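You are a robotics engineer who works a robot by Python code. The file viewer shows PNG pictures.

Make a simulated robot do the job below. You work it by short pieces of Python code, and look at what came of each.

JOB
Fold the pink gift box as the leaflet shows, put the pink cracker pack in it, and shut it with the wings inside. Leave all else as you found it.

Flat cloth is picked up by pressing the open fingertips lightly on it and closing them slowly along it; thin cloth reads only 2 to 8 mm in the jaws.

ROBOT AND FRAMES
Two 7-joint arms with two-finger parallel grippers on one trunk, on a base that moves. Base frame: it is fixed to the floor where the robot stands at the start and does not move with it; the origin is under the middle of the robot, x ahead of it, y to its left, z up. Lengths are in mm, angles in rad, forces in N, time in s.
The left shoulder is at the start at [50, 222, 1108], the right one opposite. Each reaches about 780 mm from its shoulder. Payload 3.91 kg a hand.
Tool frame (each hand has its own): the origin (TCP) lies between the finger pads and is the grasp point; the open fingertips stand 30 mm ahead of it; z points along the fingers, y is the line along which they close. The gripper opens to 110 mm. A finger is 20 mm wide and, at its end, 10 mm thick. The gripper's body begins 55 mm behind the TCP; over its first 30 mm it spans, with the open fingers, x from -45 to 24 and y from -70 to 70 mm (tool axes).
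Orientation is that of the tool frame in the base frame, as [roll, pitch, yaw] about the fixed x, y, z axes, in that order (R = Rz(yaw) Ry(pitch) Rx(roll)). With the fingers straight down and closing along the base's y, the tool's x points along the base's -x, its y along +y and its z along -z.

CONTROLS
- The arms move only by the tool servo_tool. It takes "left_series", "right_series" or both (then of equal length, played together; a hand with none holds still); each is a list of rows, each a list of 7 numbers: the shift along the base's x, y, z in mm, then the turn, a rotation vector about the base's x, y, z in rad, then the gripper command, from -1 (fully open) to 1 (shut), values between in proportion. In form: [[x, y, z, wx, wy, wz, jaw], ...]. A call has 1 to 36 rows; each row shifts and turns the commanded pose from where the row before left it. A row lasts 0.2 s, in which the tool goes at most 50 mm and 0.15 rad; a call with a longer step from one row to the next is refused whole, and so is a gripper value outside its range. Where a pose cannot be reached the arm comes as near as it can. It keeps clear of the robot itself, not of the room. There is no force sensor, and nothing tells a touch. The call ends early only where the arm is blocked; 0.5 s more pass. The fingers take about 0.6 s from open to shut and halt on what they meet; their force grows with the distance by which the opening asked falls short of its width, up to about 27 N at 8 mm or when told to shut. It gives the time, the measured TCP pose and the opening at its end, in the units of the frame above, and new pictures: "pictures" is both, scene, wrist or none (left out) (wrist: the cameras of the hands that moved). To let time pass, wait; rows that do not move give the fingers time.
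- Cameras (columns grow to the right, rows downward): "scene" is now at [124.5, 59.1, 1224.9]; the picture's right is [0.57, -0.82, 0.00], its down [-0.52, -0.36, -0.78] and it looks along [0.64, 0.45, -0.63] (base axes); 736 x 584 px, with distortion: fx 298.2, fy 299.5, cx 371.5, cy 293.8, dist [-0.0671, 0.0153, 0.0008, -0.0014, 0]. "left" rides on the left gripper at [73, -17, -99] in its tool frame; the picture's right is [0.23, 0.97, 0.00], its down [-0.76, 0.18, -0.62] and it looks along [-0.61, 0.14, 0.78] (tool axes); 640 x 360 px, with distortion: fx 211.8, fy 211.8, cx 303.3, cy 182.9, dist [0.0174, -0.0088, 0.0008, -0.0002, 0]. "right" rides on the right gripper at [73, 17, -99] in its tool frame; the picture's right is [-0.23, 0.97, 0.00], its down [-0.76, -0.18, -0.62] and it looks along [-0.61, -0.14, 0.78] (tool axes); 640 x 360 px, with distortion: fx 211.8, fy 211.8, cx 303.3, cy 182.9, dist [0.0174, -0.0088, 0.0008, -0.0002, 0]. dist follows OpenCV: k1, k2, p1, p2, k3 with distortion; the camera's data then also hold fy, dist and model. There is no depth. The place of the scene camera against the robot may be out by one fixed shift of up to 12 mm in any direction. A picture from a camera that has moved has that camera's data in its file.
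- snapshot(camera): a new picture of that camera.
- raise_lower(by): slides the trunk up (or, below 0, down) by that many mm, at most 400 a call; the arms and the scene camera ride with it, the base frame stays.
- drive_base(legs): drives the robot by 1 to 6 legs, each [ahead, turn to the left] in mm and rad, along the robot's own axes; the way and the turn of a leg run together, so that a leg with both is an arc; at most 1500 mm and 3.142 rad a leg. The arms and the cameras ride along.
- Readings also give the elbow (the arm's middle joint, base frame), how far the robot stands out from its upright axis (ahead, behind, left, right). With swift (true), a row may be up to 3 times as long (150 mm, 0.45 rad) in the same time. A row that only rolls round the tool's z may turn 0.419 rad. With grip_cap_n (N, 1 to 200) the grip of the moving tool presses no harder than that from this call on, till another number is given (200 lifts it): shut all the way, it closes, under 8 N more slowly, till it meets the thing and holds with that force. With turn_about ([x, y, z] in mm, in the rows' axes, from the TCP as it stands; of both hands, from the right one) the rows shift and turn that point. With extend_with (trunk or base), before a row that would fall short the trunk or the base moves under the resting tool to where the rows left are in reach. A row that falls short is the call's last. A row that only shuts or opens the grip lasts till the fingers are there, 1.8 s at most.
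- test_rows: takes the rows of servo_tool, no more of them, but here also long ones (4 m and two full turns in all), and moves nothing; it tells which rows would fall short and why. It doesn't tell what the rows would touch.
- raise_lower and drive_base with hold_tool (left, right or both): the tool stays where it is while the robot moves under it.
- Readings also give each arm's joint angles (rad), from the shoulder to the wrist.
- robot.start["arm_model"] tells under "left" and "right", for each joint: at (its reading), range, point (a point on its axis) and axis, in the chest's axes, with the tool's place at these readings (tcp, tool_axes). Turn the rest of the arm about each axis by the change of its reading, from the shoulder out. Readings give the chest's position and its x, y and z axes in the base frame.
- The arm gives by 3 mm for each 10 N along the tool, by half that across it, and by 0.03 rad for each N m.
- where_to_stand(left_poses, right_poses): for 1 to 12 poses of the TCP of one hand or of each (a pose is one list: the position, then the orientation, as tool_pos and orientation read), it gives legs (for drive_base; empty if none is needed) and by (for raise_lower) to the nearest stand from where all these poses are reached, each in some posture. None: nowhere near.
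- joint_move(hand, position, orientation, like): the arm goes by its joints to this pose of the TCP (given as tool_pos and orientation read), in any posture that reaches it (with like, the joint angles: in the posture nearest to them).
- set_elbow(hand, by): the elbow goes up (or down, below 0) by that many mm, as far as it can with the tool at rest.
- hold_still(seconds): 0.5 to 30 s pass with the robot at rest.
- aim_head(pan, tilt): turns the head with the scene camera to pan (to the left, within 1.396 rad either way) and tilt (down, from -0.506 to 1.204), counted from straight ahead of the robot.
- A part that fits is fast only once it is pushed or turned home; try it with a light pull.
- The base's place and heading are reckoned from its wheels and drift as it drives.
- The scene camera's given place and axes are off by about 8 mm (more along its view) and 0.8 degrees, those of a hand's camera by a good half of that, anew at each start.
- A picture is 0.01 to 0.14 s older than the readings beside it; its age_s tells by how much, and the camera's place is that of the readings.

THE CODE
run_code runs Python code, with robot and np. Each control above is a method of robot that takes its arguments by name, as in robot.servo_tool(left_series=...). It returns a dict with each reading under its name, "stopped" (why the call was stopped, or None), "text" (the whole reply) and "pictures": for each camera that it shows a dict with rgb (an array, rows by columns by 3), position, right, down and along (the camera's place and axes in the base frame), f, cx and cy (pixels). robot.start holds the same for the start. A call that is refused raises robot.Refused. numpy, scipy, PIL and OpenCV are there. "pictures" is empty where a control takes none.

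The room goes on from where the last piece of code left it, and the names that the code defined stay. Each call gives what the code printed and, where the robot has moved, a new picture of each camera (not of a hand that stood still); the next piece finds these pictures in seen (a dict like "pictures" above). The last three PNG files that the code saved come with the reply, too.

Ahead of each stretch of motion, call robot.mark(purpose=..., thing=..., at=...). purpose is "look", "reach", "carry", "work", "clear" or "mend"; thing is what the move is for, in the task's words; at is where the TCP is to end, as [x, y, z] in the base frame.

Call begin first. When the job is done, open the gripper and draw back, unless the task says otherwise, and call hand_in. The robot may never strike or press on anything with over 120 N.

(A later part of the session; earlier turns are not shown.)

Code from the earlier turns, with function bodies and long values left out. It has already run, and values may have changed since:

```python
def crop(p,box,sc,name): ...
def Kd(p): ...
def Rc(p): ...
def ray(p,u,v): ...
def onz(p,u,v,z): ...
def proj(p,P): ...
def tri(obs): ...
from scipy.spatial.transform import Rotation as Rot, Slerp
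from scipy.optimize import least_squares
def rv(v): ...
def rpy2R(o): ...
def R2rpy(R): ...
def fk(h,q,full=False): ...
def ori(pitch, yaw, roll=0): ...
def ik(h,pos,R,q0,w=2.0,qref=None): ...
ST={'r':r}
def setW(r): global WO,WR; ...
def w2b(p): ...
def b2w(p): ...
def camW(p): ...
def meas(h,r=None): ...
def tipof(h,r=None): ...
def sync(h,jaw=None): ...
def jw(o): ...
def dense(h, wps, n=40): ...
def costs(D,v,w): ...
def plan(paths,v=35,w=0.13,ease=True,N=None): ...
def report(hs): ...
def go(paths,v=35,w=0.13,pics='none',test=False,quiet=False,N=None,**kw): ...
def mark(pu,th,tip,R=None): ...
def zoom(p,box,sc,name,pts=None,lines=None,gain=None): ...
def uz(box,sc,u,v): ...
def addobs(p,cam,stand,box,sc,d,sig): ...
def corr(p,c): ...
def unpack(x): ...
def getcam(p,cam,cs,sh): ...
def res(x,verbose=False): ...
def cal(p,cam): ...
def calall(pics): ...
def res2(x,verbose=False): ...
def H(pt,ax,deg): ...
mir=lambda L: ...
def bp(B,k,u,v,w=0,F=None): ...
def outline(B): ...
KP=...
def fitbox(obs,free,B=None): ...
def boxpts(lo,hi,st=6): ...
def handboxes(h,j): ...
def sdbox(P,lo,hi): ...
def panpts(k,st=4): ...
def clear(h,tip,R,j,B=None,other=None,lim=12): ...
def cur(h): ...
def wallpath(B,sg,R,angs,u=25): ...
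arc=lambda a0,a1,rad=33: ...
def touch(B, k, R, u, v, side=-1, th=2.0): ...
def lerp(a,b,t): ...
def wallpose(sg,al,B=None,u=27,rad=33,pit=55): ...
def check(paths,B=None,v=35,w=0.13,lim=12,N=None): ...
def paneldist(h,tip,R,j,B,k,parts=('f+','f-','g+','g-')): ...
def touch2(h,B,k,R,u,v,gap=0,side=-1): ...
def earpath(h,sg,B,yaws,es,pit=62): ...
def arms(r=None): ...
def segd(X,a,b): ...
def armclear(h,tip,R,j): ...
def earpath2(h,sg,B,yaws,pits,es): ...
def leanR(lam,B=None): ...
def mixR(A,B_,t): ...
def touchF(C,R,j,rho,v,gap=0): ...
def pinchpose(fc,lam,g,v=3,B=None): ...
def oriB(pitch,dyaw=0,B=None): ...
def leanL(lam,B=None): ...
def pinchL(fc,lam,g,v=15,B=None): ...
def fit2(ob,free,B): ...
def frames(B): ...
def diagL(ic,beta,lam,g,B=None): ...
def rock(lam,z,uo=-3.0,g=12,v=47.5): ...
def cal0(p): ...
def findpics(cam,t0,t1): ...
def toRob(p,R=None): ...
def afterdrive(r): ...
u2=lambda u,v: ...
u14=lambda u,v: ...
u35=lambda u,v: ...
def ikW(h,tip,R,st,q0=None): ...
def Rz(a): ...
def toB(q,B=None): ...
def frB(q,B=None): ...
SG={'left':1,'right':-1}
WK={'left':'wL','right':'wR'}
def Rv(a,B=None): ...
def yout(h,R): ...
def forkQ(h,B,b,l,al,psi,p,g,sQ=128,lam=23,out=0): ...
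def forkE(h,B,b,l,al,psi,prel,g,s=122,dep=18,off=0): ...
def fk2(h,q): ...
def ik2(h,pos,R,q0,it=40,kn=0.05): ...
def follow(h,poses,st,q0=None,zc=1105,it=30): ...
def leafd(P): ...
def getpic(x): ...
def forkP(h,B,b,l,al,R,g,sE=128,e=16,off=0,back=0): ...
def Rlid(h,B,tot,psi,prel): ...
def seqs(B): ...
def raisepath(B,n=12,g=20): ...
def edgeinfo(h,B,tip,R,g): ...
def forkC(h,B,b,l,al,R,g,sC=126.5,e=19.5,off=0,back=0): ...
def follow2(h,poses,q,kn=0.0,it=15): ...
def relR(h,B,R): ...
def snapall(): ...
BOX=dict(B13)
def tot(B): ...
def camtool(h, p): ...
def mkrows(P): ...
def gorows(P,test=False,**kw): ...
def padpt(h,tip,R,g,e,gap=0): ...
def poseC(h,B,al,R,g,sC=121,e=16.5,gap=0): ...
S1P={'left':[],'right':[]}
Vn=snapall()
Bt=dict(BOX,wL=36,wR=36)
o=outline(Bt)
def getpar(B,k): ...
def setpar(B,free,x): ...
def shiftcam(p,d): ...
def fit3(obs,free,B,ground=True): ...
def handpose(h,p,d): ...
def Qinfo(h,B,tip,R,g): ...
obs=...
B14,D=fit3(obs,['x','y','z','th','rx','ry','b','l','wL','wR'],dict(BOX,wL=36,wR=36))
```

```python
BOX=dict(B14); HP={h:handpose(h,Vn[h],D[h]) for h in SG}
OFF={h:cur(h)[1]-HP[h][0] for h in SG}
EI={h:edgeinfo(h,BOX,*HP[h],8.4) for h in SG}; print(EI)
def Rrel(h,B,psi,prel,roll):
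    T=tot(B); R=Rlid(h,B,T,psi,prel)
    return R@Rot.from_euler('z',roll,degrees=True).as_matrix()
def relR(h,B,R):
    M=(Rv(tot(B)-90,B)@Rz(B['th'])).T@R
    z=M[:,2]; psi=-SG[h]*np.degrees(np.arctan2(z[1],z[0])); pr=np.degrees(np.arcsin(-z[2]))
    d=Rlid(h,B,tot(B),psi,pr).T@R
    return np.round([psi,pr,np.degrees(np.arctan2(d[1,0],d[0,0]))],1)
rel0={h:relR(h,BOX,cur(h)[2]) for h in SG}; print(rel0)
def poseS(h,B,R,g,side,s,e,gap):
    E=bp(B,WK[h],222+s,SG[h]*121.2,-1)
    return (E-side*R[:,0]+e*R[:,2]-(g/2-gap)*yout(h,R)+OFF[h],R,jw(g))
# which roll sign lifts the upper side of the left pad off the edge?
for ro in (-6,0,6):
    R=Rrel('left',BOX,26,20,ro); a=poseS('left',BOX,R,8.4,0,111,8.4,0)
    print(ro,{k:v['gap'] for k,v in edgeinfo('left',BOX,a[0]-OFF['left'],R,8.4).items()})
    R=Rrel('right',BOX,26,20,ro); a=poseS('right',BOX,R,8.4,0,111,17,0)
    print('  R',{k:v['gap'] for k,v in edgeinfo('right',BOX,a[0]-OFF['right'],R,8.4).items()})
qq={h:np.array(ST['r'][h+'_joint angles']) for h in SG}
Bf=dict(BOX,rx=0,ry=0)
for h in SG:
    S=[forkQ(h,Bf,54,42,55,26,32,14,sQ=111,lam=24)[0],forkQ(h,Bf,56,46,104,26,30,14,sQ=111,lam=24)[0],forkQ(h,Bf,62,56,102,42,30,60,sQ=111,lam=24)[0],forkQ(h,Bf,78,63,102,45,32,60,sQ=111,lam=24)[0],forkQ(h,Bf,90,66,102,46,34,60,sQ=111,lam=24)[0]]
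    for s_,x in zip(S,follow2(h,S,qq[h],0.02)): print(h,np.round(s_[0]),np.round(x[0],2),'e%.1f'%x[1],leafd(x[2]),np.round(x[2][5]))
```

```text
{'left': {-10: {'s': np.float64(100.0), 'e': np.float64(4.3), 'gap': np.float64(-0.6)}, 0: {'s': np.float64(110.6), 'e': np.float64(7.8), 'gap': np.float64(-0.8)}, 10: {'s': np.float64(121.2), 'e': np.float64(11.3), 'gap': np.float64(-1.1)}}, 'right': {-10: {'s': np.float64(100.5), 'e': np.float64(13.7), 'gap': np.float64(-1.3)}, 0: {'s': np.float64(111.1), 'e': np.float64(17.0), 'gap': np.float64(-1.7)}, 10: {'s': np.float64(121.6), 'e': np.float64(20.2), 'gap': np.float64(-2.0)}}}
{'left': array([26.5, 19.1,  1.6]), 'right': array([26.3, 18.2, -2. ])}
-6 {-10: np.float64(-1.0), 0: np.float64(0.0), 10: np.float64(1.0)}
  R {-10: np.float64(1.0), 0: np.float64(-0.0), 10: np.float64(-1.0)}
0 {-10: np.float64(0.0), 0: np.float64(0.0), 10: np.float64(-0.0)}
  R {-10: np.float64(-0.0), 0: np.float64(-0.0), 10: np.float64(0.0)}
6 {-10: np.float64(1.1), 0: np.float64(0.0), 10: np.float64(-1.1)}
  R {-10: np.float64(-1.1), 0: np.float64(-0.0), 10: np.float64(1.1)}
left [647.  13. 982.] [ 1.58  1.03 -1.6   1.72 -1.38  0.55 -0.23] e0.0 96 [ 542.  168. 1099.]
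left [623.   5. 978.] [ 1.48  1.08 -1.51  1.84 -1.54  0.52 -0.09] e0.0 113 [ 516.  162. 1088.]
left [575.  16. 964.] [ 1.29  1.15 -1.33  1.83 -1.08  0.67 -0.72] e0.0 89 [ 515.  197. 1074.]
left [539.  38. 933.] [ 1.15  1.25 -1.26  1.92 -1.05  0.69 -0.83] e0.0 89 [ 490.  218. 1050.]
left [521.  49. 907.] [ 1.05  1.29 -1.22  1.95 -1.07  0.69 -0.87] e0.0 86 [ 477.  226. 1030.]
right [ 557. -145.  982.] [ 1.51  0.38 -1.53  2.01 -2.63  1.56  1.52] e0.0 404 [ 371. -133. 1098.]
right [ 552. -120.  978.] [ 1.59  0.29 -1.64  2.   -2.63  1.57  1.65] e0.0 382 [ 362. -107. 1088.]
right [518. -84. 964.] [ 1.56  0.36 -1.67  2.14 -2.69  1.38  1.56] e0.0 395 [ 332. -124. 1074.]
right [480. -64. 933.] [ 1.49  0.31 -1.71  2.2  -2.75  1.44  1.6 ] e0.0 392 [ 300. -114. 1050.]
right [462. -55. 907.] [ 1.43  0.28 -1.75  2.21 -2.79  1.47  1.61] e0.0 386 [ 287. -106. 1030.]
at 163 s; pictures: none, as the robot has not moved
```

```python
sch=[(-2.8,48,18,32,41,12,8,19,18,-2,-3),(-1.6,49,19,33,44,16,11.5,20,19,-5,-4),(-0.4,51,20.5,34,47,20,15,22,20,-5,-4),(0,52.5,23,34,50,20,15,25,22,-5,-4),
     (0,53,27,35,52,20,15,29,24,-5,-4),(0,53,31,35,53,20,15,33,26,-5,-4),(0,53.5,35,36,54,20,15,38,29,-5,-4),(0,54,39,36,55,20,15,42,32,-5,-4),(0,54,42,36,55,20,15,46,34,-5,-4)]
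S2P={'left':[],'right':[]}
for ry,b,l,aL,aR,gL,gR,pL,pR,rL,rR in sch:
    Bt=dict(BOX,ry=ry,rx=0,b=b,l=l,wL=aL,wR=aR)
    a=poseS('left',Bt,Rrel('left',Bt,26,pL,rL),gL,-8,102.1,5.0,-0.7); b_=poseS('right',Bt,Rrel('right',Bt,26,pR,rR),gR,10,121.6,20.2,-1.8)
    S2P['left'].append(a); S2P['right'].append(b_)
    print(np.round(toB(a[0])),Qinfo('left',Bt,a[0]-OFF['left'],a[1],gL),clear('left',a[0]-OFF['left'],a[1],a[2],Bt,None,3),np.round(toB(b_[0])),Qinfo('right',Bt,b_[0]-OFF['right'],b_[1],gR),clear('right',b_[0]-OFF['right'],b_[1],b_[2],Bt,('left',*a),3))
B2end=Bt
gorows(S2P,test=True)
print([leafd(x[2]) for x in follow2('left',S2P['left'],qq['left'],0.02)])
```

```text
[227. 109. 153.] {'s': np.float64(117.5), 'lam': np.float64(31.7), 'w': np.float64(-6.6)} {'f-:wL': -1.7} [ 230. -104.  150.] {'s': np.float64(115.3), 'lam': np.float64(22.3), 'w': np.float64(-6.8)} {'f+:wR': -2.6, 'f-:wR': 0.8, 'g+:wR': 2.3}
[225. 107. 150.] {'s': np.float64(117.3), 'lam': np.float64(31.8), 'w': np.float64(-7.3)} {'f-:wL': -1.7} [ 226. -101.  147.] {'s': np.float64(114.9), 'lam': np.float64(22.2), 'w': np.float64(-5.8)} {'f+:wR': -2.6, 'g+:wR': 2.3}
[219. 105. 148.] {'s': np.float64(116.9), 'lam': np.float64(31.3), 'w': np.float64(-7.4)} {'f-:wL': -1.7} [219. -98. 145.] {'s': np.float64(114.6), 'lam': np.float64(22.1), 'w': np.float64(-4.8)} {'f+:wR': -2.6, 'g+:wR': 2.3}
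[211. 105. 147.] {'s': np.float64(116.3), 'lam': np.float64(30.6), 'w': np.float64(-7.8)} {'f-:wL': -1.7} [209. -97. 145.] {'s': np.float64(113.9), 'lam': np.float64(22.1), 'w': np.float64(-3.8)} {'f+:wR': -2.6, 'g+:wR': 2.2}
[202. 104. 147.] {'s': np.float64(115.4), 'lam': np.float64(29.7), 'w': np.float64(-8.1)} {'f-:wL': -1.7} [199. -96. 145.] {'s': np.float64(113.3), 'lam': np.float64(22.3), 'w': np.float64(-3.1)} {'f+:wR': -2.6, 'g+:wR': 2.1}
[194. 104. 146.] {'s': np.float64(114.5), 'lam': np.float64(28.9), 'w': np.float64(-8.5)} {'f-:wL': -1.7} [190. -96. 144.] {'s': np.float64(112.6), 'lam': np.float64(22.6), 'w': np.float64(-2.7)} {'f+:wR': -2.6, 'g+:wR': 2.0}
[185. 103. 145.] {'s': np.float64(113.2), 'lam': np.float64(27.8), 'w': np.float64(-8.8)} {'f-:wL': -1.7, 'g-:wL': 2.5} [181. -95. 143.] {'s': np.float64(111.7), 'lam': np.float64(23.0), 'w': np.float64(-2.3)} {'f+:wR': -2.6, 'g+:wR': 1.8}
[177. 103. 143.] {'s': np.float64(112.1), 'lam': np.float64(27.2), 'w': np.float64(-9.2)} {'f-:wL': -1.8, 'g-:wL': 0.9} [171. -95. 140.] {'s': np.float64(110.8), 'lam': np.float64(23.6), 'w': np.float64(-1.9)} {'f+:wR': -2.6, 'g+:wR': 1.7}
[172. 103. 141.] {'s': np.float64(111.0), 'lam': np.float64(26.6), 'w': np.float64(-9.5)} {'f-:wL': -1.8, 'g-:wL': -0.1} [165. -96. 138.] {'s': np.float64(110.2), 'lam': np.float64(23.9), 'w': np.float64(-1.8)} {'f+:wR': -2.6, 'g+:wR': 1.6}
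left max step 9.6 mm 0.067 rad
right max step 11.0 mm 0.050 rad
every row is in reach
[71, 72, 75, 77, 81, 85, 92, 97, 102]
at 163 s; pictures: scene
```

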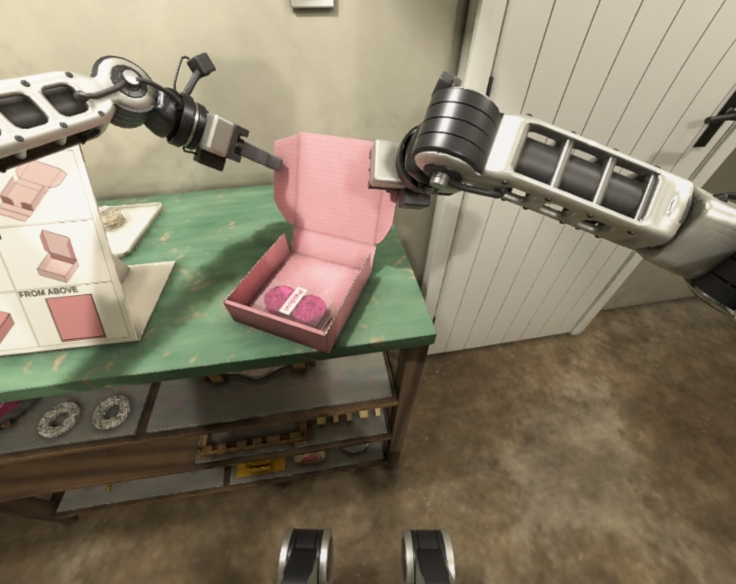

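```python
mark('work','lid of the pink gift box',S2P['right'][-1][0],S2P['right'][-1][1])
gorows(S2P)
Vn=snapall()
o=outline(B2end)
zoom(Vn['scene'],(205,100,435,370),4,'c.png',lines=o)
zoom(Vn['left'],(200,0,640,280),2.8,'b.png',lines=o)
zoom(Vn['right'],(0,0,440,280),2.8,'a.png',lines=o)
```

```text
left tip [661.31  19.27 983.93] err [ 0.76 -0.47  0.67] rot [-0.16  0.07  0.06] open 19.8 q [1.799, 0.939, -1.806, 1.621, -1.309, 0.658, -0.14]
right tip [ 554.96 -148.58  981.96] err [-1.17  1.08  1.81] rot [0.15 0.18 0.06] open 12.9 q [1.438, 0.375, -1.497, 2.04, -2.742, 1.616, 1.388]
t 165.8 stopped None
None
at 166 s; pictures: scene, right, left, c.png, b.png, a.png
```

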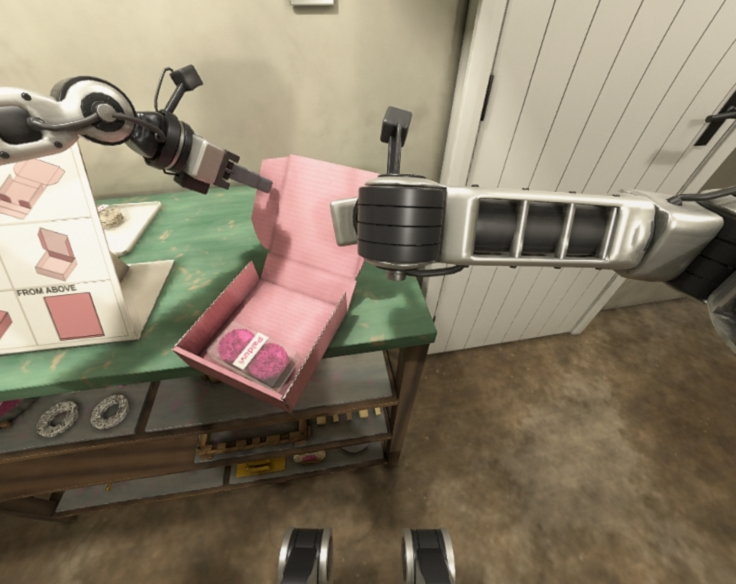

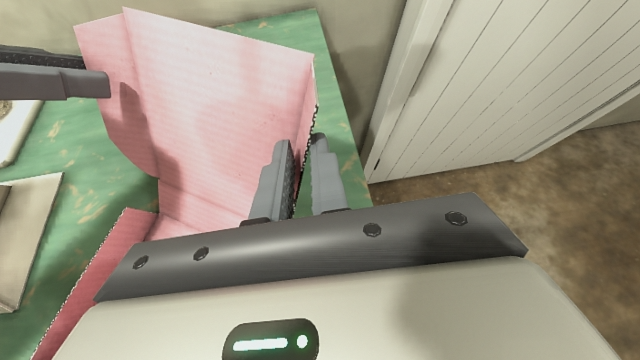

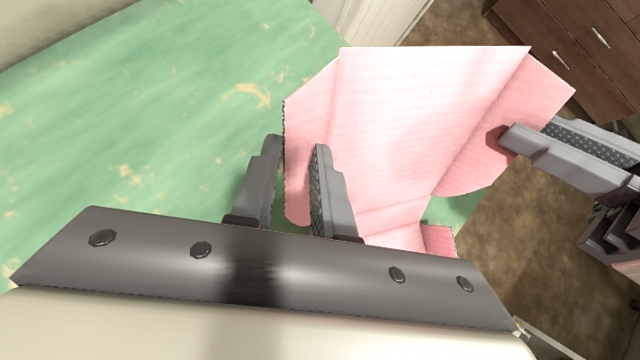

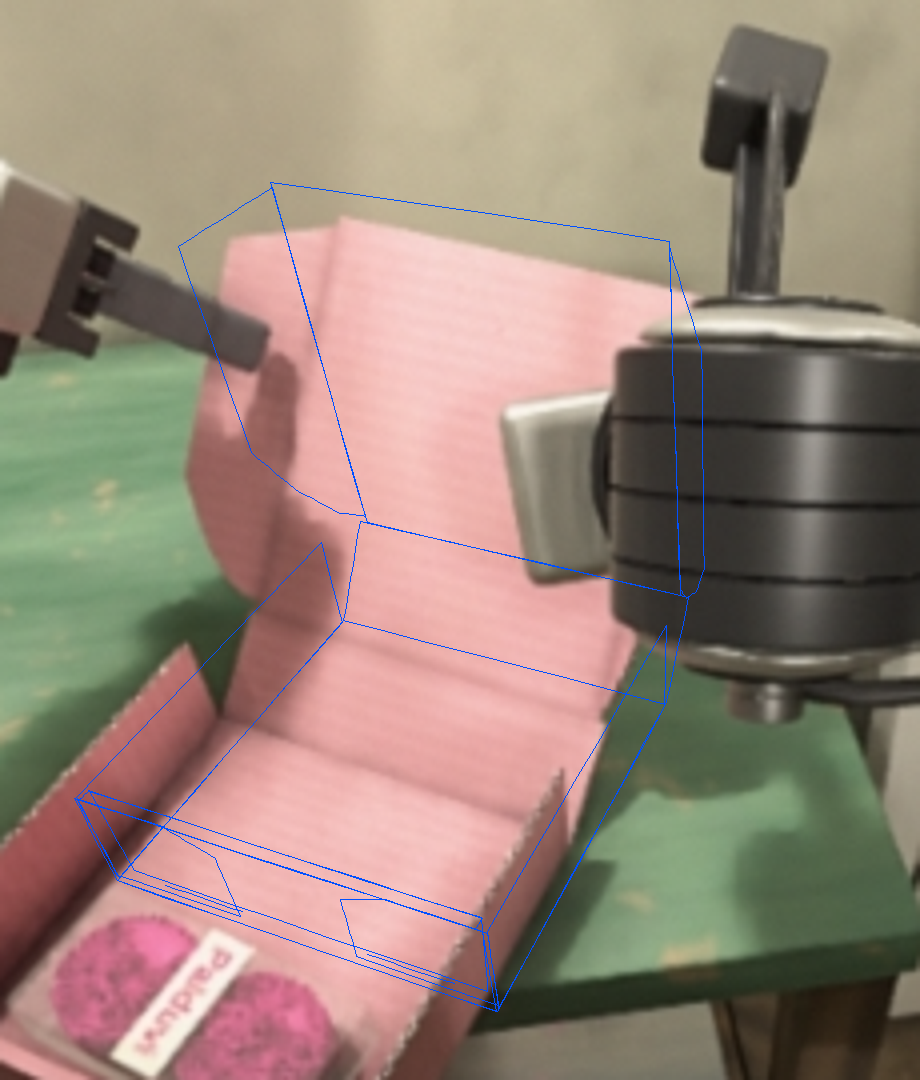

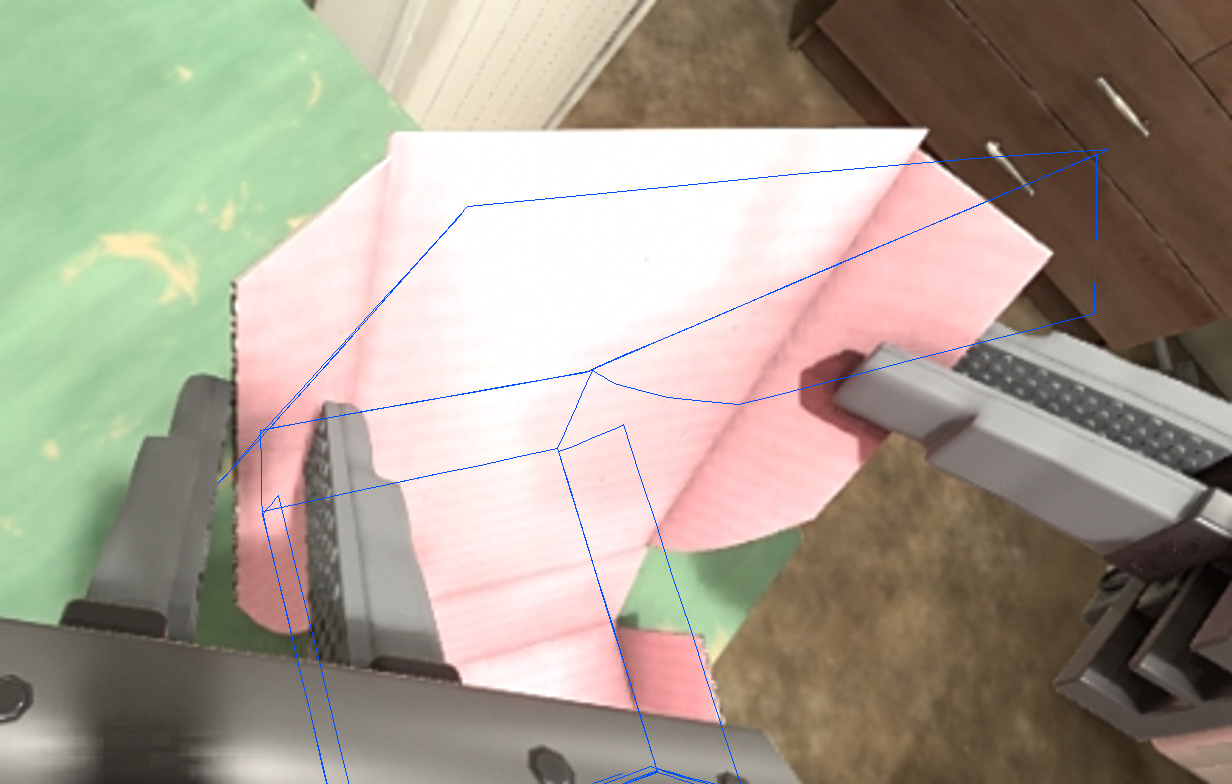

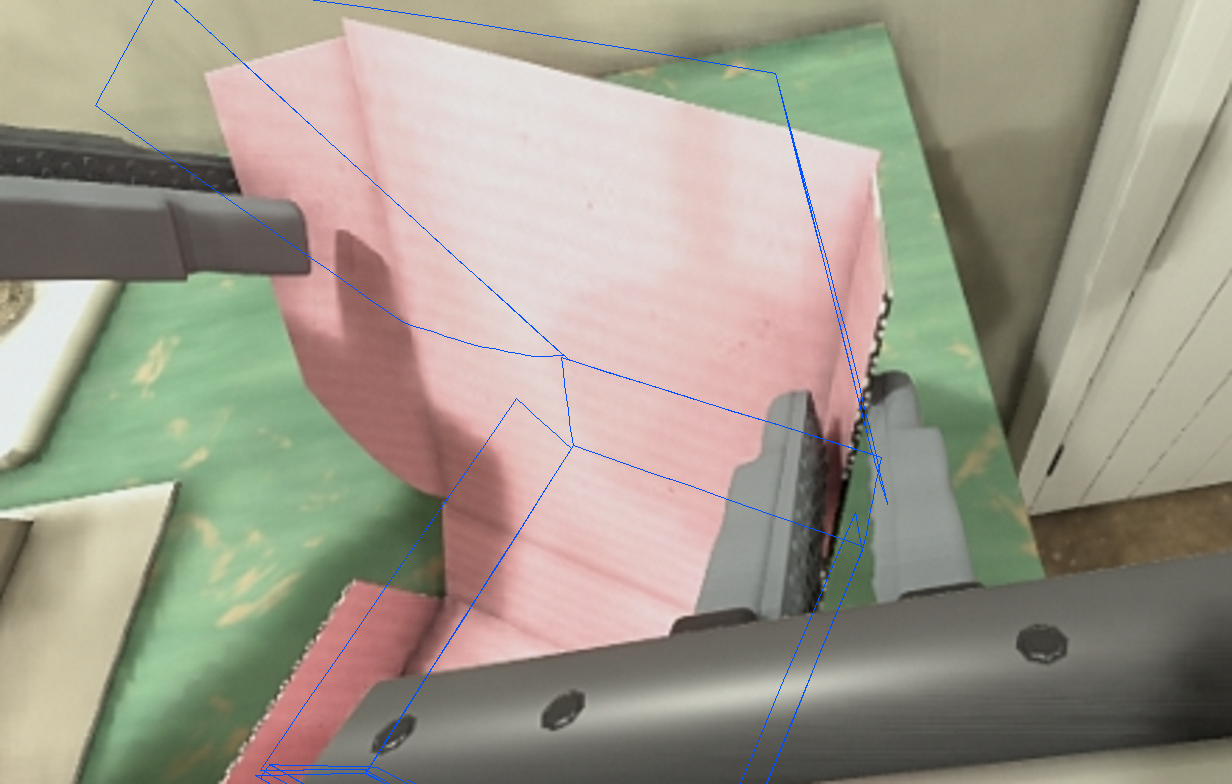

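```python
prev=Vn['scene']['rgb'].astype(int)
Vn=snapall()
print(np.abs(Vn['scene']['rgb'].astype(int)-prev)[150:420,160:400].mean())
zoom(Vn['scene'],(165,145,385,420),4,'c.png')
zoom(Vn['left'],(250,30,590,270),3.6,'b.png')
zoom(Vn['right'],(30,0,360,260),3.6,'a.png')
```

```text
None
0.7971244855967078
at 166 s; pictures: c.png, b.png, a.png
```

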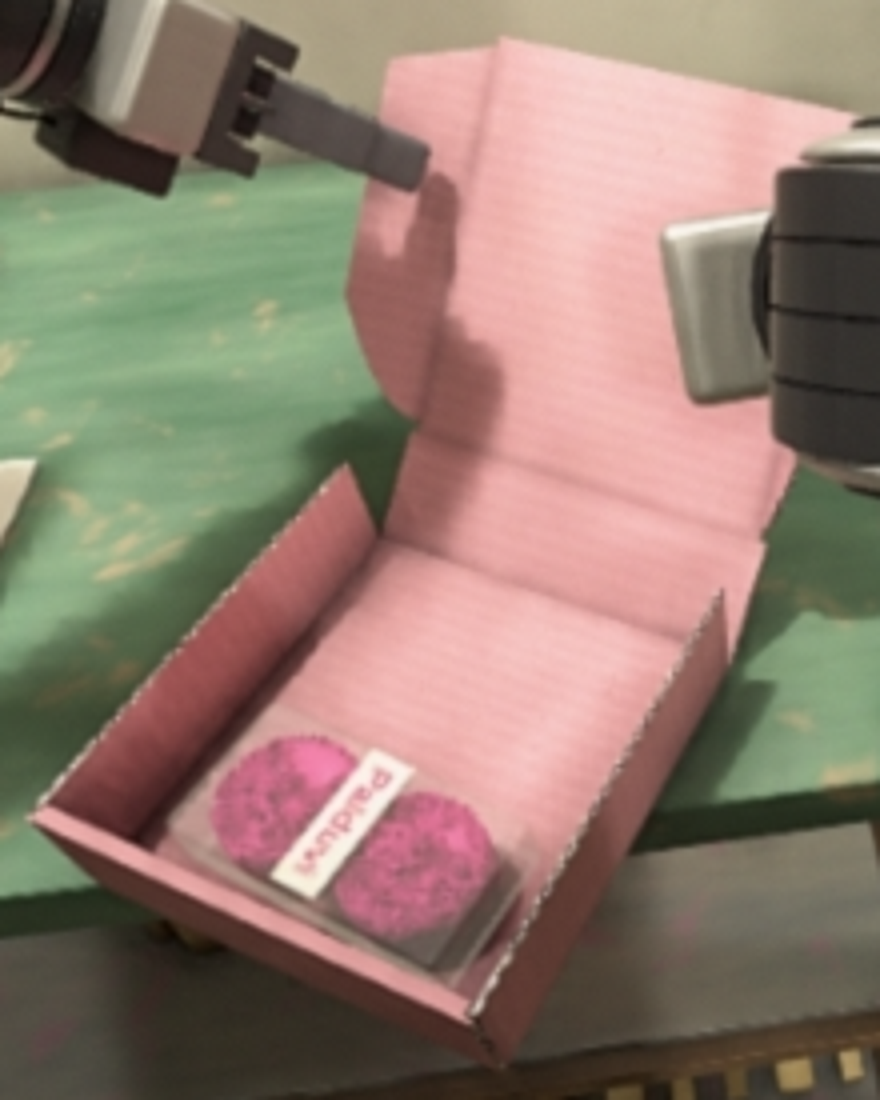

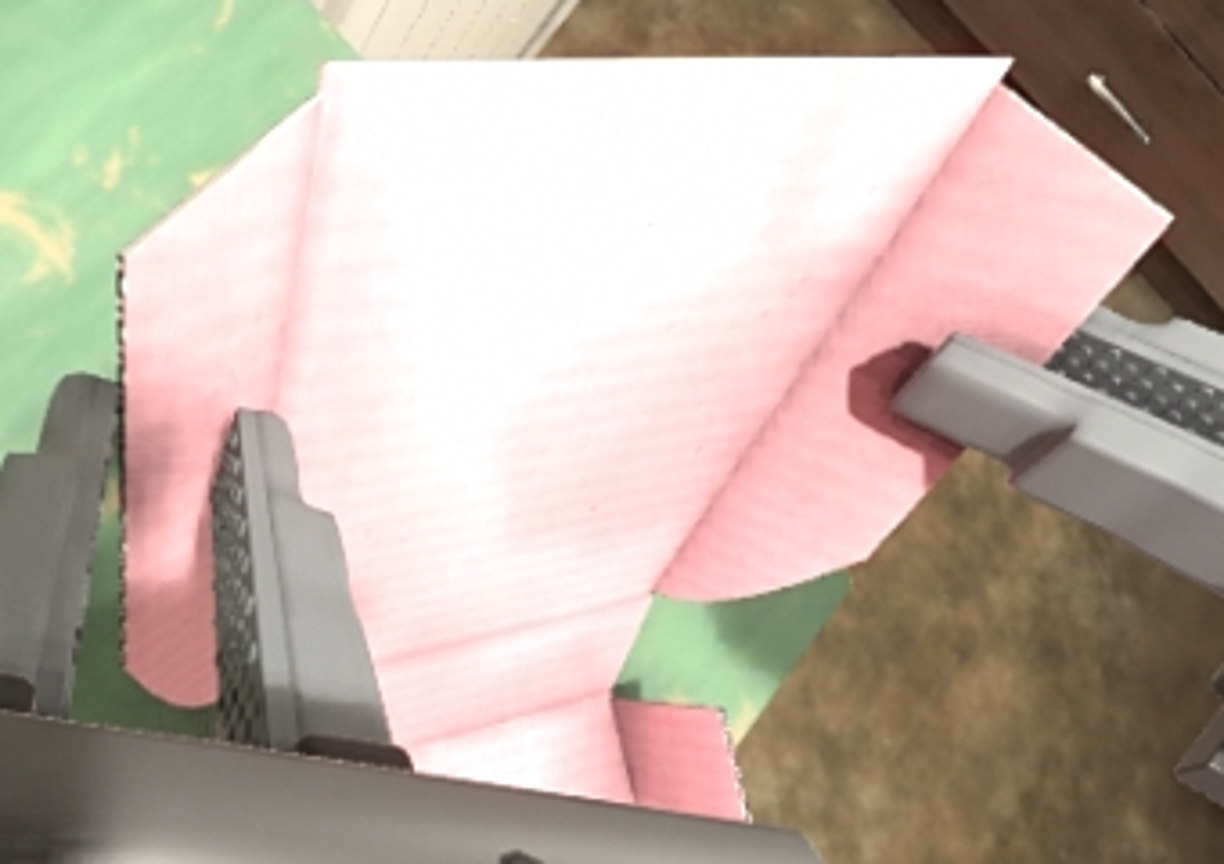

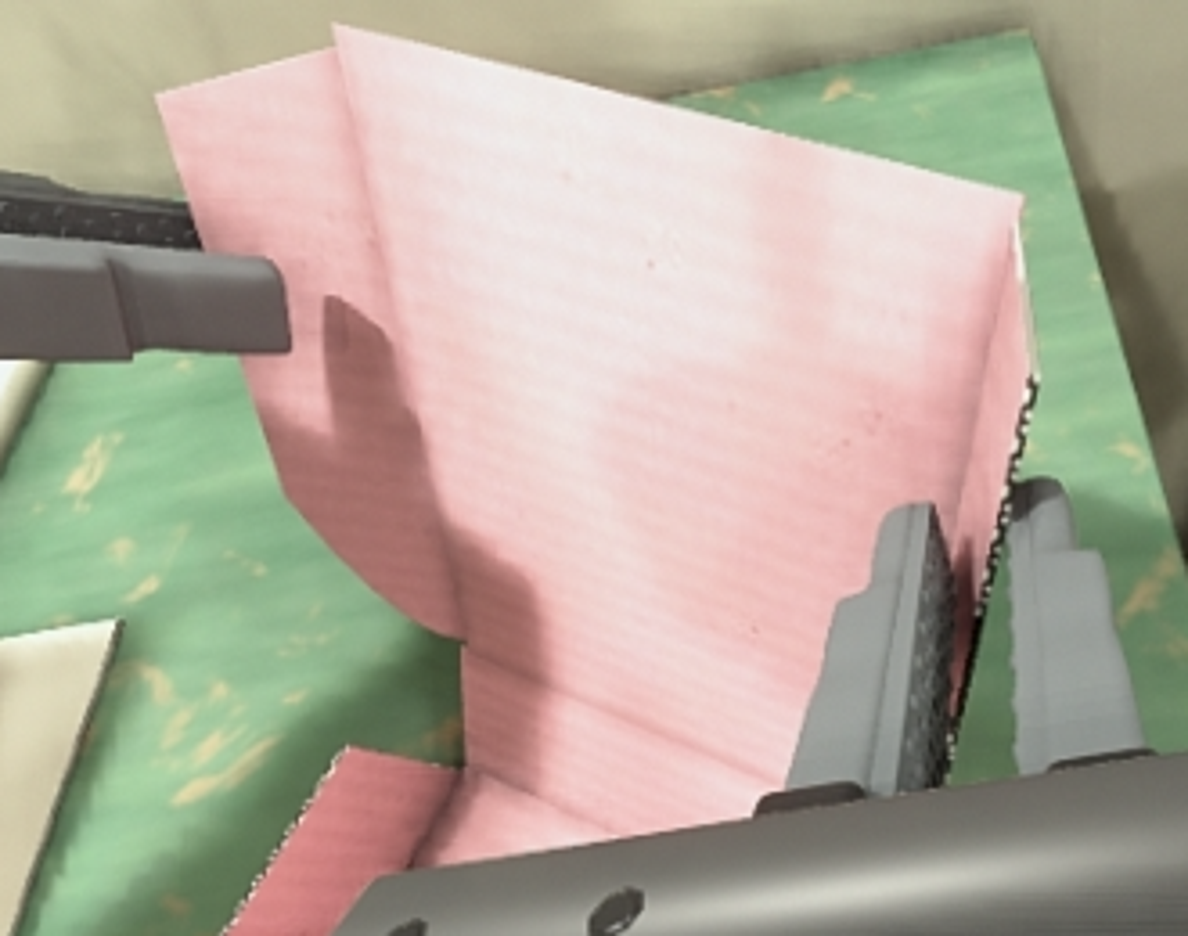

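```python
obs=[('scene',Vn['scene'],(165,145),4,{'lBL':(501,37),'wL':(389,59),'wL2':(346,293),'sLB':(346,463),'sRB':(722,589),'fTL':(29,820),'fTR':(471,1024),'cR':(502,1066),'bTR':(766,544),'bTL':(412,434),'bBL':(383,536)}),
     ('left',Vn['left'],(250,30),3.6,{'lBL':(325,62),'lBR':(1013,59),'wL':(122,257),'wR':(1173,217),'wL2':(125,665),'wR2':(867,560),'sRB':(724,710),'bBR':(611,695)}),
     ('right',Vn['right'],(30,0),3.6,{'lBL':(334,24),'lBR':(1022,196),'wL':(157,95),'wR':(1034,378),'wL2':(284,493),'sLB':(346,747),'bBL':(467,768)})]
B15,D=fit3(obs,['x','y','z','th','rx','ry','b','l','wL','wR'],dict(BOX,o=np.array([385,55,842.]),b=45,l=15,ry=0,wL=36,wR=50),ground=False)
for h,g in (('left',19.8),('right',12.9)):
    t,R=handpose(h,Vn[h],D[h]); print(h,np.round(t-cur(h)[1],1),{k:[float(x) for x in v.values()] for k,v in edgeinfo(h,B15,t,R,g).items()},Qinfo(h,B15,t,R,g),relR(h,B15,R))
for k in ['cL','cR','bBL','bBR']: print(k,np.round(bp(B15,*KP[k]),1))
print(tot(B15))
```

```text
left lBL [-0.4  2. ]
left wR [ 1.8 -0.5]
left wR2 [-0.9 -1.6]
right wR [-0.1 -1.7]
{'x': '384.2±1.1', 'y': '69.8±1.0', 'z': '836.4±1.5', 'th': '-31.3±0.2', 'rx': '2.3±0.2', 'ry': '-5.4±0.4', 'b': '36.8±1.1', 'l': '11.8±1.2', 'wL': '26.9±1.1', 'wR': '62.9±1.0'} rms 0.97
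{'left': [-0.8, -1.1, -2.2], 'right': [2.6, 0.9, 0.7], 'scene': [-0.8, 0.1, 0.7]}
left [ 0.  -1.6 -1.5] {-10: [99.0, 10.2, 2.1], 0: [109.2, 11.2, 0.4], 10: [119.4, 12.2, -1.3]} {'s': np.float64(118.0), 'lam': np.float64(31.2), 'w': np.float64(-8.7)} [16.7  6.3 11.2]
right [1.5 2.1 2.5] {-10: [101.1, 21.9, 8.5], 0: [112.1, 21.2, 4.1], 10: [123.0, 20.5, -0.3]} {'s': np.float64(124.2), 'lam': np.float64(20.3), 'w': np.float64(-2.7)} [ 22.9  -4.3 -22. ]
cL [428.3 142.4 839.8]
cR [340.2  -2.9 833.1]
bBL [573.5  52.9 855.8]
bBR [486.1 -91.4 849.1]
53.95367188072491
at 166 s; pictures: none, as the robot has not moved
```

```python
BOX=dict(B15); HP={h:handpose(h,Vn[h],D[h]) for h in SG}
OFF={h:cur(h)[1]-HP[h][0] for h in SG}
print({h:np.round(Rz(-BOX['th'])@OFF[h],1) for h in SG})
def blend(A,B_,t):
    C_=dict(A); C_['o']=A['o']+(B_['o']-A['o'])*t
    for k in ('th','rx','ry','b','l','wL','wR'): C_[k]=A[k]+(B_[k]-A[k])*t
    return C_
def lidaxes(B):
    M=frames(B)['l'][:3,:3]      # columns: s, v, inner normal
    return np.column_stack([-M[:,2],M[:,1],M[:,0]])   # like the box axes when the lid is upright
def Rrel(h,B,psi,prel,roll): return lidaxes(B)@ori(prel,-SG[h]*psi)@Rot.from_euler('z',roll,degrees=True).as_matrix()
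def relR(h,B,R):
    z=lidaxes(B).T@R[:,2]; psi=-SG[h]*np.degrees(np.arctan2(z[1],z[0])); pr=np.degrees(np.arcsin(-z[2]))
    d=Rrel(h,B,psi,pr,0).T@R
    return np.array([psi,pr,np.degrees(np.arctan2(d[1,0],d[0,0]))])
print(np.linalg.det(lidaxes(BOX)))
rel0={h:relR(h,BOX,cur(h)[2]) for h in SG}; print(rel0)
BE=dict(BOX,o=np.array([470,-35,842.3]),th=-12,rx=0,ry=-1.0,b=37,l=12,wL=27,wR=58)
N3=16; S3P={'left':[],'right':[]}; Bs=[]
sm=lambda x:(lambda y:y*y*(3-2*y))(np.clip(x,0,1))
for i in range(1,N3+1):
    t=i/N3; tt=0.5*sm(t)+0.5*t
    Bt=blend(BOX,BE,tt); Bt['th']=BOX['th']+(BE['th']-BOX['th'])*sm((t-0.05)/0.95)
    # keep the middle of the lid on a straight line
    mid=lambda B:bp(B,'l',342,0,0)
    Bt['o']=Bt['o']+(mid(BOX)+(mid(BE)-mid(BOX))*tt-mid(Bt))
    r1=np.clip(t/0.3,0,1); r2=np.clip((t-0.25)/0.75,0,1)
    rl=rel0['left'][2]+(-7-rel0['left'][2])*r1
    RLt=Rrel('left',Bt,rel0['left'][0]+(28-rel0['left'][0])*t,rel0['left'][1]+(36-rel0['left'][1])*r2,rl)
    RRt=Rrel('right',Bt,rel0['right'][0]+(23-rel0['right'][0])*t,rel0['right'][1]+(28-rel0['right'][1])*np.clip((t-0.1)/0.9,0,1),rel0['right'][2]+(-6-rel0['right'][2])*np.clip(t/0.6,0,1))
    gL=19.8 if t<0.6 else 23.5
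    if rl>0: a=poseS('left',Bt,RLt,gL,10,119.4,12.2,-1.3)
    else: a=poseS('left',Bt,RLt,gL,-9,100.3,10.2,-1.3)
    b_=poseS('right',Bt,RRt,12.9,10,123,20.5,-0.3)
    a=(a[0],a[1],None if gL==19.8 else jw(gL)); b_=(b_[0],b_[1],None)
    S3P['left'].append(a); S3P['right'].append(b_); Bs.append(Bt)
    print(np.round(a[0]),clear('left',a[0]-OFF['left'],a[1],jw(gL),Bt,None,3),np.round(b_[0]),clear('right',b_[0]-OFF['right'],b_[1],jw(12.9),Bt,('left',a[0],a[1],jw(gL)),3))
gorows(S3P,test=True)
qq={h:np.array(ST['r'][h+'_joint angles']) for h in SG}
fL=follow2('left',S3P['left'],qq['left'],0.01); fR=follow2('right',S3P['right'],qq['right'],0.01)
print([leafd(x[2]) for x in fL],np.round(fL[-1][0],2),np.round(fR[-1][0],2))
for h,f in (('left',fL),('right',fR)):
    S=[]
    for b,l in ((42,20),(48,32),(52,42),(55,50)):
        Bt=dict(BE,ry=0,b=b,l=l,wL=60,wR=60); S.append(poseS(h,Bt,Rrel(h,Bt,30,32,0),2,10,123,22,0))
    Bf=dict(BE,ry=0,o=BE['o']+[15,0,0])
    S+=[forkQ(h,Bf,55,50,104,26,22,14,sQ=111,lam=22)[0],forkQ(h,Bf,60,60,102,42,28,60,sQ=111,lam=22)[0],forkQ(h,Bf,70,72,102,48,32,60,sQ=111,lam=22)[0],forkQ(h,Bf,85,71,102,50,34,60,sQ=111,lam=22)[0]]
    for s_,x in zip(S,follow2(h,S,f[-1][0],0.01)): print(h,np.round(s_[0]),np.round(x[0],2),'e%.1f'%x[1],leafd(x[2]),np.round(x[2][5]))
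```

```text
{'left': array([-0.9,  1.3,  1.5]), 'right': array([-0.2, -2.5, -2.5])}
1.0000000000000002
{'left': array([18.25,  5.87,  9.56]), 'right': array([ 21.47,  -3.75, -23.67])}
[665.  19. 983.] {'f-:wL': -2.1} [ 561. -150.  980.] {'f+:wR': -1.0, 'f-:wR': 1.9, 'g+:wR': 2.4}
[670.  17. 983.] {'f-:wL': -2.2} [ 568. -151.  979.] {'f+:wR': -1.0, 'f-:wR': 2.6, 'g+:wR': 2.4}
[677.  17. 983.] {'f-:wL': -2.3} [ 575. -152.  979.] {'f+:wR': -1.1, 'g+:wR': 2.5}
[684.  16. 982.] {'f-:wL': -2.2} [ 584. -154.  978.] {'f+:wR': -1.1, 'g+:wR': 2.5}
[691.  16. 980.] {'f-:wL': -2.2} [ 595. -156.  977.] {'f+:wR': -1.1, 'g+:wR': 2.4}
[698.  16. 979.] {'f-:wL': -2.2} [ 606. -158.  976.] {'f+:wR': -1.1, 'g+:wR': 2.4}
[704.  16. 977.] {'f-:wL': -2.2} [ 617. -161.  975.] {'f+:wR': -1.2, 'g+:wR': 2.3}
[711.  15. 975.] {'f-:wL': -2.2} [ 629. -164.  974.] {'f+:wR': -1.2, 'g+:wR': 2.3}
[718.  15. 973.] {'f-:wL': -2.2} [ 641. -167.  973.] {'f+:wR': -1.2, 'g+:wR': 2.2}
[723.  13. 971.] {'f-:wL': -2.2} [ 653. -170.  972.] {'f+:wR': -1.2, 'g+:wR': 2.2}
[729.  12. 970.] {'f-:wL': -2.2} [ 665. -172.  971.] {'f+:wR': -1.2, 'g+:wR': 2.1}
[735.  11. 968.] {'f-:wL': -2.2, 'g-:wL': 2.8} [ 675. -175.  970.] {'f+:wR': -1.2, 'g+:wR': 2.1}
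[741.  10. 966.] {'f-:wL': -2.2, 'g-:wL': 1.8} [ 685. -177.  970.] {'f+:wR': -1.2, 'g+:wR': 2.0}
[746.  10. 965.] {'f-:wL': -2.2, 'g-:wL': 0.9} [ 693. -179.  969.] {'f+:wR': -1.2, 'g+:wR': 1.9}
[751.   9. 964.] {'f-:wL': -2.2, 'g-:wL': 0.3} [ 699. -181.  969.] {'f+:wR': -1.2, 'g+:wR': 1.8}
[755.   8. 962.] {'f-:wL': -2.2, 'g-:wL': 0.1} [ 704. -182.  968.] {'f+:wR': -1.2, 'g+:wR': 1.7}
left max step 7.9 mm 0.079 rad
right max step 13.8 mm 0.060 rad
left hand would fall short: row 15, 16 (row 15: the arm is stretched; short by 5.0 mm and 0.035 rad; no clear posture reaches the last pose from here; it does with the base 100.0 mm ahead and 0.0 to the left; it does with the tool turned by [0.297, -0.384, 0.209] rad about the base axes; with extend_with the robot looks for a place from which the rows are in reach)
[99, 95, 92, 88, 86, 84, 84, 84, 85, 88, 91, 95, 103, 117, 134, 120] [ 1.64  0.23 -1.43  0.33 -1.31  1.47 -0.15] [ 1.64  0.1  -1.47  0.67 -1.51  1.21  0.25]
left [721.   9. 979.] [ 1.59  0.59 -1.4   1.03 -1.39  1.17 -0.04] e0.0 92 [ 655.  119. 1157.]
left [685.  17. 986.] [ 1.52  0.89 -1.41  1.58 -1.66  0.82  0.19] e0.0 108 [ 569.  137. 1129.]
left [658.  23. 983.] [ 1.38  1.05 -1.39  1.86 -2.06  0.6   0.42] e0.0 121 [ 512.  149. 1089.]
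left [638.  27. 977.] [ 1.12  1.12 -1.23  2.   -2.52  0.48  0.66] e0.0 123 [ 475.  157. 1048.]
left [642.   5. 975.] [ 1.09  1.01 -1.15  1.98 -2.46  0.63  0.72] e0.0 140 [ 481.  130. 1057.]
left [594.   1. 961.] [ 1.24  1.12 -1.31  1.99 -1.84  0.51  0.14] e0.0 130 [ 480.  158. 1065.]
left [559.  11. 931.] [ 1.19  1.19 -1.32  2.04 -1.66  0.53 -0.1 ] e0.0 124 [ 466.  173. 1048.]
left [537.  17. 908.] [ 1.11  1.23 -1.31  2.08 -1.66  0.52 -0.15] e0.0 125 [ 452.  178. 1031.]
right [ 681. -178.  975.] [ 1.62  0.31 -1.48  1.09 -1.58  1.06  0.43] e0.0 466 [ 575. -251. 1153.]
right [ 645. -171.  982.] [ 1.63  0.51 -1.59  1.61 -2.06  0.87  0.86] e0.0 456 [ 490. -233. 1125.]
right [ 618. -165.  979.] [ 1.52  0.59 -1.57  1.87 -2.56  0.92  1.13] e0.0 452 [ 433. -221. 1084.]
right [ 597. -161.  973.] [ 1.34  0.62 -1.52  2.   -2.86  1.    1.21] e31.8 448 [ 395. -213. 1044.]
right [ 612. -135.  975.] [ 1.32  0.5  -1.45  1.9  -2.85  1.06  1.25] e0.0 419 [ 414. -184. 1057.]
right [ 570. -112.  961.] [ 1.34  0.6  -1.45  1.98 -2.57  0.86  0.98] e0.0 436 [ 402. -209. 1064.]
right [ 534. -108.  931.] [ 1.28  0.65 -1.45  2.06 -2.5   0.84  0.86] e0.0 444 [ 383. -217. 1048.]
right [ 512. -104.  908.] [ 1.2   0.66 -1.43  2.1  -2.52  0.86  0.81] e0.0 444 [ 368. -216. 1031.]
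at 166 s; pictures: scene
```

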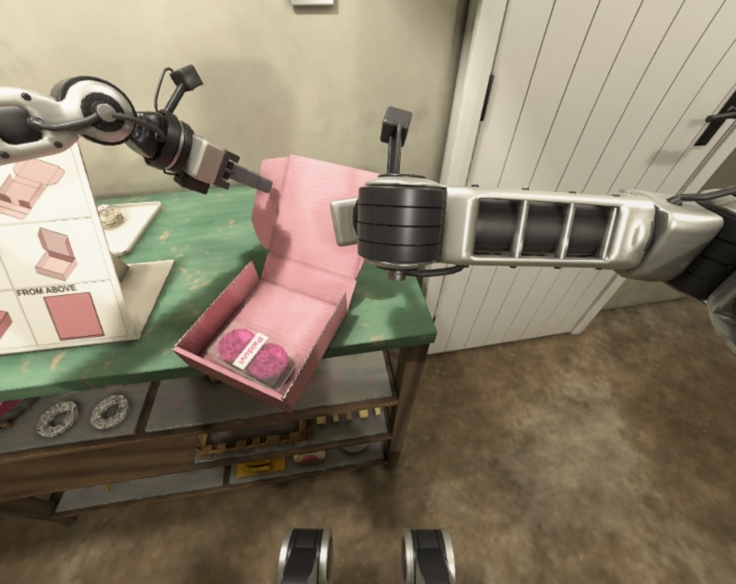

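```python
BE=dict(BOX,o=np.array([446,-50,842.3]),th=-8,rx=0,ry=-1.0,b=37,l=12,wL=27,wR=58)
N3=16; S3P={'left':[],'right':[]}; Bs=[]
for i in range(1,N3+1):
    t=i/N3; tt=0.5*sm(t)+0.5*t
    Bt=blend(BOX,BE,tt); Bt['th']=BOX['th']+(BE['th']-BOX['th'])*(0.4*t+0.6*sm(t))
    mid=lambda B:bp(B,'l',342,0,0)
    Bt['o']=Bt['o']+(mid(BOX)+(mid(BE)-mid(BOX))*tt-mid(Bt))
    r1=np.clip(t/0.3,0,1); r2=np.clip((t-0.25)/0.75,0,1)
    rl=rel0['left'][2]+(-7-rel0['left'][2])*r1
    RLt=Rrel('left',Bt,rel0['left'][0]+(28-rel0['left'][0])*t,rel0['left'][1]+(27-rel0['left'][1])*r2,rl)
    RRt=Rrel('right',Bt,rel0['right'][0]+(23-rel0['right'][0])*t,rel0['right'][1]+(35-rel0['right'][1])*np.clip((t-0.05)/0.95,0,1),rel0['right'][2]+(-6-rel0['right'][2])*np.clip(t/0.6,0,1))
    gL=19.8 if t<0.6 else 23.5
    if rl>0: a=poseS('left',Bt,RLt,gL,10,119.4,12.2,-1.3)
    else: a=poseS('left',Bt,RLt,gL,-9,100.3,10.2,-1.3)
    b_=poseS('right',Bt,RRt,12.9,10,123,20.5,-0.3)
    a=(a[0],a[1],None if gL==19.8 else jw(gL)); b_=(b_[0],b_[1],None)
    S3P['left'].append(a); S3P['right'].append(b_); Bs.append(Bt)
    if i%2==0: print(np.round(a[0]),clear('left',a[0]-OFF['left'],a[1],jw(gL),Bt,None,3),np.round(b_[0]),clear('right',b_[0]-OFF['right'],b_[1],jw(12.9),Bt,('left',a[0],a[1],jw(gL)),3),[np.round(bp(Bt,*KP[k])[[0,2]]).tolist() for k in ('cL','cR')])
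gorows(S3P,test=True)
fL=follow2('left',S3P['left'],qq['left'],0.01); fR=follow2('right',S3P['right'],qq['right'],0.01)
print([leafd(x[2]) for x in fL],np.round(fL[-1][0],2),np.round(fR[-1][0],2))
for h,f,gam in (('left',fL,27),('right',fR,35)):
    S=[]
    for b,l,dx in ((42,20,15),(48,32,30),(52,42,42),(54,48,48)):
        Bt=dict(BE,o=BE['o']+[dx,0,0],ry=0,b=b,l=l,wL=60,wR=60); S.append(poseS(h,Bt,Rrel(h,Bt,30,gam,0),2,10,123,21,0))
    Bf=dict(BE,ry=0,o=BE['o']+[48,0,0])
    S+=[forkQ(h,Bf,55,50,104,26,22,14,sQ=111,lam=22)[0],forkQ(h,Bf,60,60,102,42,28,60,sQ=111,lam=22)[0],forkQ(h,Bf,70,72,102,48,32,60,sQ=111,lam=22)[0],forkQ(h,Bf,85,71,102,50,34,60,sQ=111,lam=22)[0]]
    for s_,x in zip(S,follow2(h,S,f[-1][0],0.01)): print(h,np.round(s_[0]),np.round(x[0],2),'e%.1f'%x[1],leafd(x[2]),np.round(x[2][5]))
```

```text
[666.  19. 983.] {'f-:wL': -2.2} [ 567. -152.  979.] {'f+:wR': -1.0, 'f-:wR': 2.5, 'g+:wR': 2.5} [[430.0, 840.0], [346.0, 834.0]]
[676.  19. 982.] {'f-:wL': -2.2} [ 582. -155.  977.] {'f+:wR': -1.1, 'g+:wR': 2.4} [[432.0, 840.0], [355.0, 835.0]]
[686.  19. 979.] {'f-:wL': -2.2} [ 601. -159.  975.] {'f+:wR': -1.1, 'g+:wR': 2.3} [[434.0, 841.0], [367.0, 836.0]]
[696.  19. 975.] {'f-:wL': -2.2} [ 621. -164.  974.] {'f+:wR': -1.2, 'g+:wR': 2.2} [[438.0, 841.0], [381.0, 838.0]]
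[705.  17. 973.] {'f-:wL': -2.2} [ 642. -169.  972.] {'f+:wR': -1.2, 'g+:wR': 2.1} [[442.0, 841.0], [396.0, 839.0]]
[715.  16. 969.] {'f-:wL': -2.2} [ 661. -174.  970.] {'f+:wR': -1.2, 'g+:wR': 1.9} [[448.0, 842.0], [411.0, 840.0]]
[722.  14. 967.] {'f-:wL': -2.2} [ 676. -178.  969.] {'f+:wR': -1.2, 'g+:wR': 1.6} [[453.0, 842.0], [424.0, 841.0]]
[728.  13. 965.] {'f-:wL': -2.2, 'g-:wL': 2.4} [ 686. -180.  968.] {'f+:wR': -1.2, 'g+:wR': 1.3} [[458.0, 842.0], [434.0, 842.0]]
left max step 5.7 mm 0.079 rad
right max step 12.2 mm 0.065 rad
every row is in reach
[102, 100, 98, 96, 95, 94, 93, 91, 90, 91, 90, 90, 90, 90, 91, 92] [ 1.59  0.51 -1.41  0.88 -1.38  1.24  0.17] [ 1.67  0.   -1.47  0.47 -1.42  1.37  0.06]
left [710.  11. 980.] [ 1.56  0.71 -1.4   1.27 -1.49  1.03  0.16] e0.0 96 [ 622.  123. 1148.]
left [688.  16. 987.] [ 1.48  0.92 -1.41  1.66 -1.84  0.73  0.38] e0.0 114 [ 554.  134. 1115.]
left [672.  20. 985.] [ 1.3   1.02 -1.34  1.86 -2.31  0.56  0.63] e0.0 122 [ 511.  142. 1073.]
left [663.  22. 981.] [ 1.08  1.04 -1.17  1.93 -2.62  0.5   0.75] e0.0 121 [ 492.  146. 1044.]
left [648.   1. 975.] [ 1.05  0.96 -1.1   1.98 -2.57  0.73  0.81] e0.0 146 [ 479.  115. 1057.]
left [601.  -7. 961.] [ 1.17  1.08 -1.23  2.01 -2.04  0.58  0.34] e0.0 142 [ 476.  142. 1065.]
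left [565.   1. 931.] [ 1.13  1.15 -1.25  2.06 -1.88  0.57  0.13] e0.0 138 [ 461.  156. 1048.]
left [543.   6. 908.] [ 1.06  1.18 -1.24  2.11 -1.89  0.56  0.1 ] e0.0 139 [ 446.  160. 1031.]
right [ 679. -179.  975.] [ 1.63  0.27 -1.47  0.98 -1.49  1.13  0.26] e0.0 470 [ 589. -257. 1160.]
right [ 658. -174.  982.] [ 1.64  0.48 -1.57  1.48 -1.87  0.86  0.62] e0.0 463 [ 515. -245. 1133.]
right [ 642. -170.  979.] [ 1.55  0.57 -1.57  1.72 -2.36  0.8   0.91] e0.0 459 [ 467. -236. 1094.]
right [ 633. -168.  975.] [ 1.41  0.6  -1.5   1.82 -2.66  0.82  1.01] e0.0 457 [ 444. -232. 1066.]
right [ 628. -141.  975.] [ 1.3   0.53 -1.4   1.84 -2.79  0.92  1.13] e0.0 431 [ 434. -204. 1057.]
right [ 585. -121.  961.] [ 1.35  0.62 -1.44  1.91 -2.44  0.73  0.81] e0.0 448 [ 424. -230. 1064.]
right [ 548. -119.  931.] [ 1.3   0.68 -1.45  1.98 -2.34  0.71  0.67] e0.0 457 [ 405. -239. 1048.]
right [ 525. -117.  908.] [ 1.22  0.7  -1.43  2.03 -2.35  0.74  0.63] e0.0 458 [ 390. -239. 1031.]
at 166 s; pictures: scene
```

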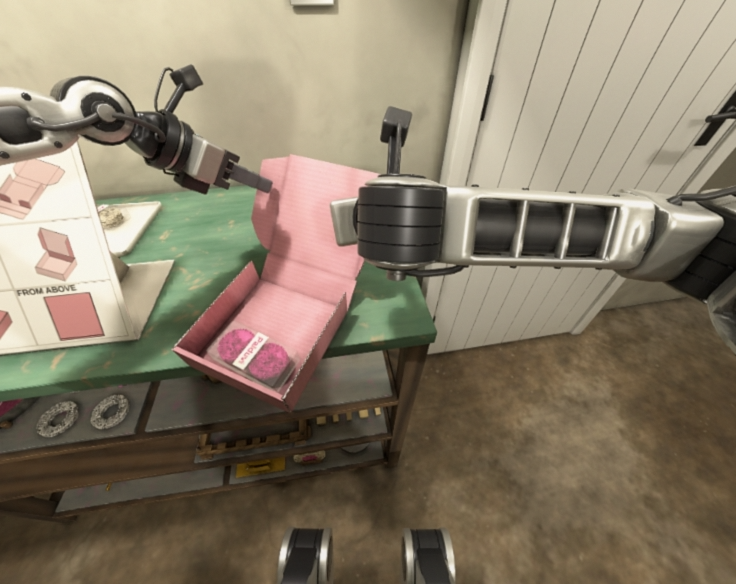

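```python
mark('mend','pink gift box',S3P['right'][-1][0],S3P['right'][-1][1])
gorows(S3P)
Vn=snapall()
o=outline(Bs[-1])
zoom(Vn['scene'],(215,110,465,370),4,'c.png',lines=o)
zoom(Vn['left'],(200,0,640,280),2.8,'b.png',lines=o)
zoom(Vn['right'],(0,0,440,280),2.8,'a.png',lines=o)
```

```text
left tip [727.88  12.75 965.87] err [-0.12 -0.44  1.38] rot [ 0.14 -0.09 -0.26] open 24.4 q [1.749, 0.504, -1.791, 0.876, -1.058, 1.112, 0.11]
right tip [ 685.57 -177.89  967.88] err [-0.61  2.53 -0.62] rot [0.05 0.08 0.35] open 15.9 q [1.6, -0.014, -1.194, 0.471, -1.686, 1.435, 0.052]
t 169.5 stopped None
None
at 169 s; pictures: scene, right, left, c.png, b.png, a.png
```

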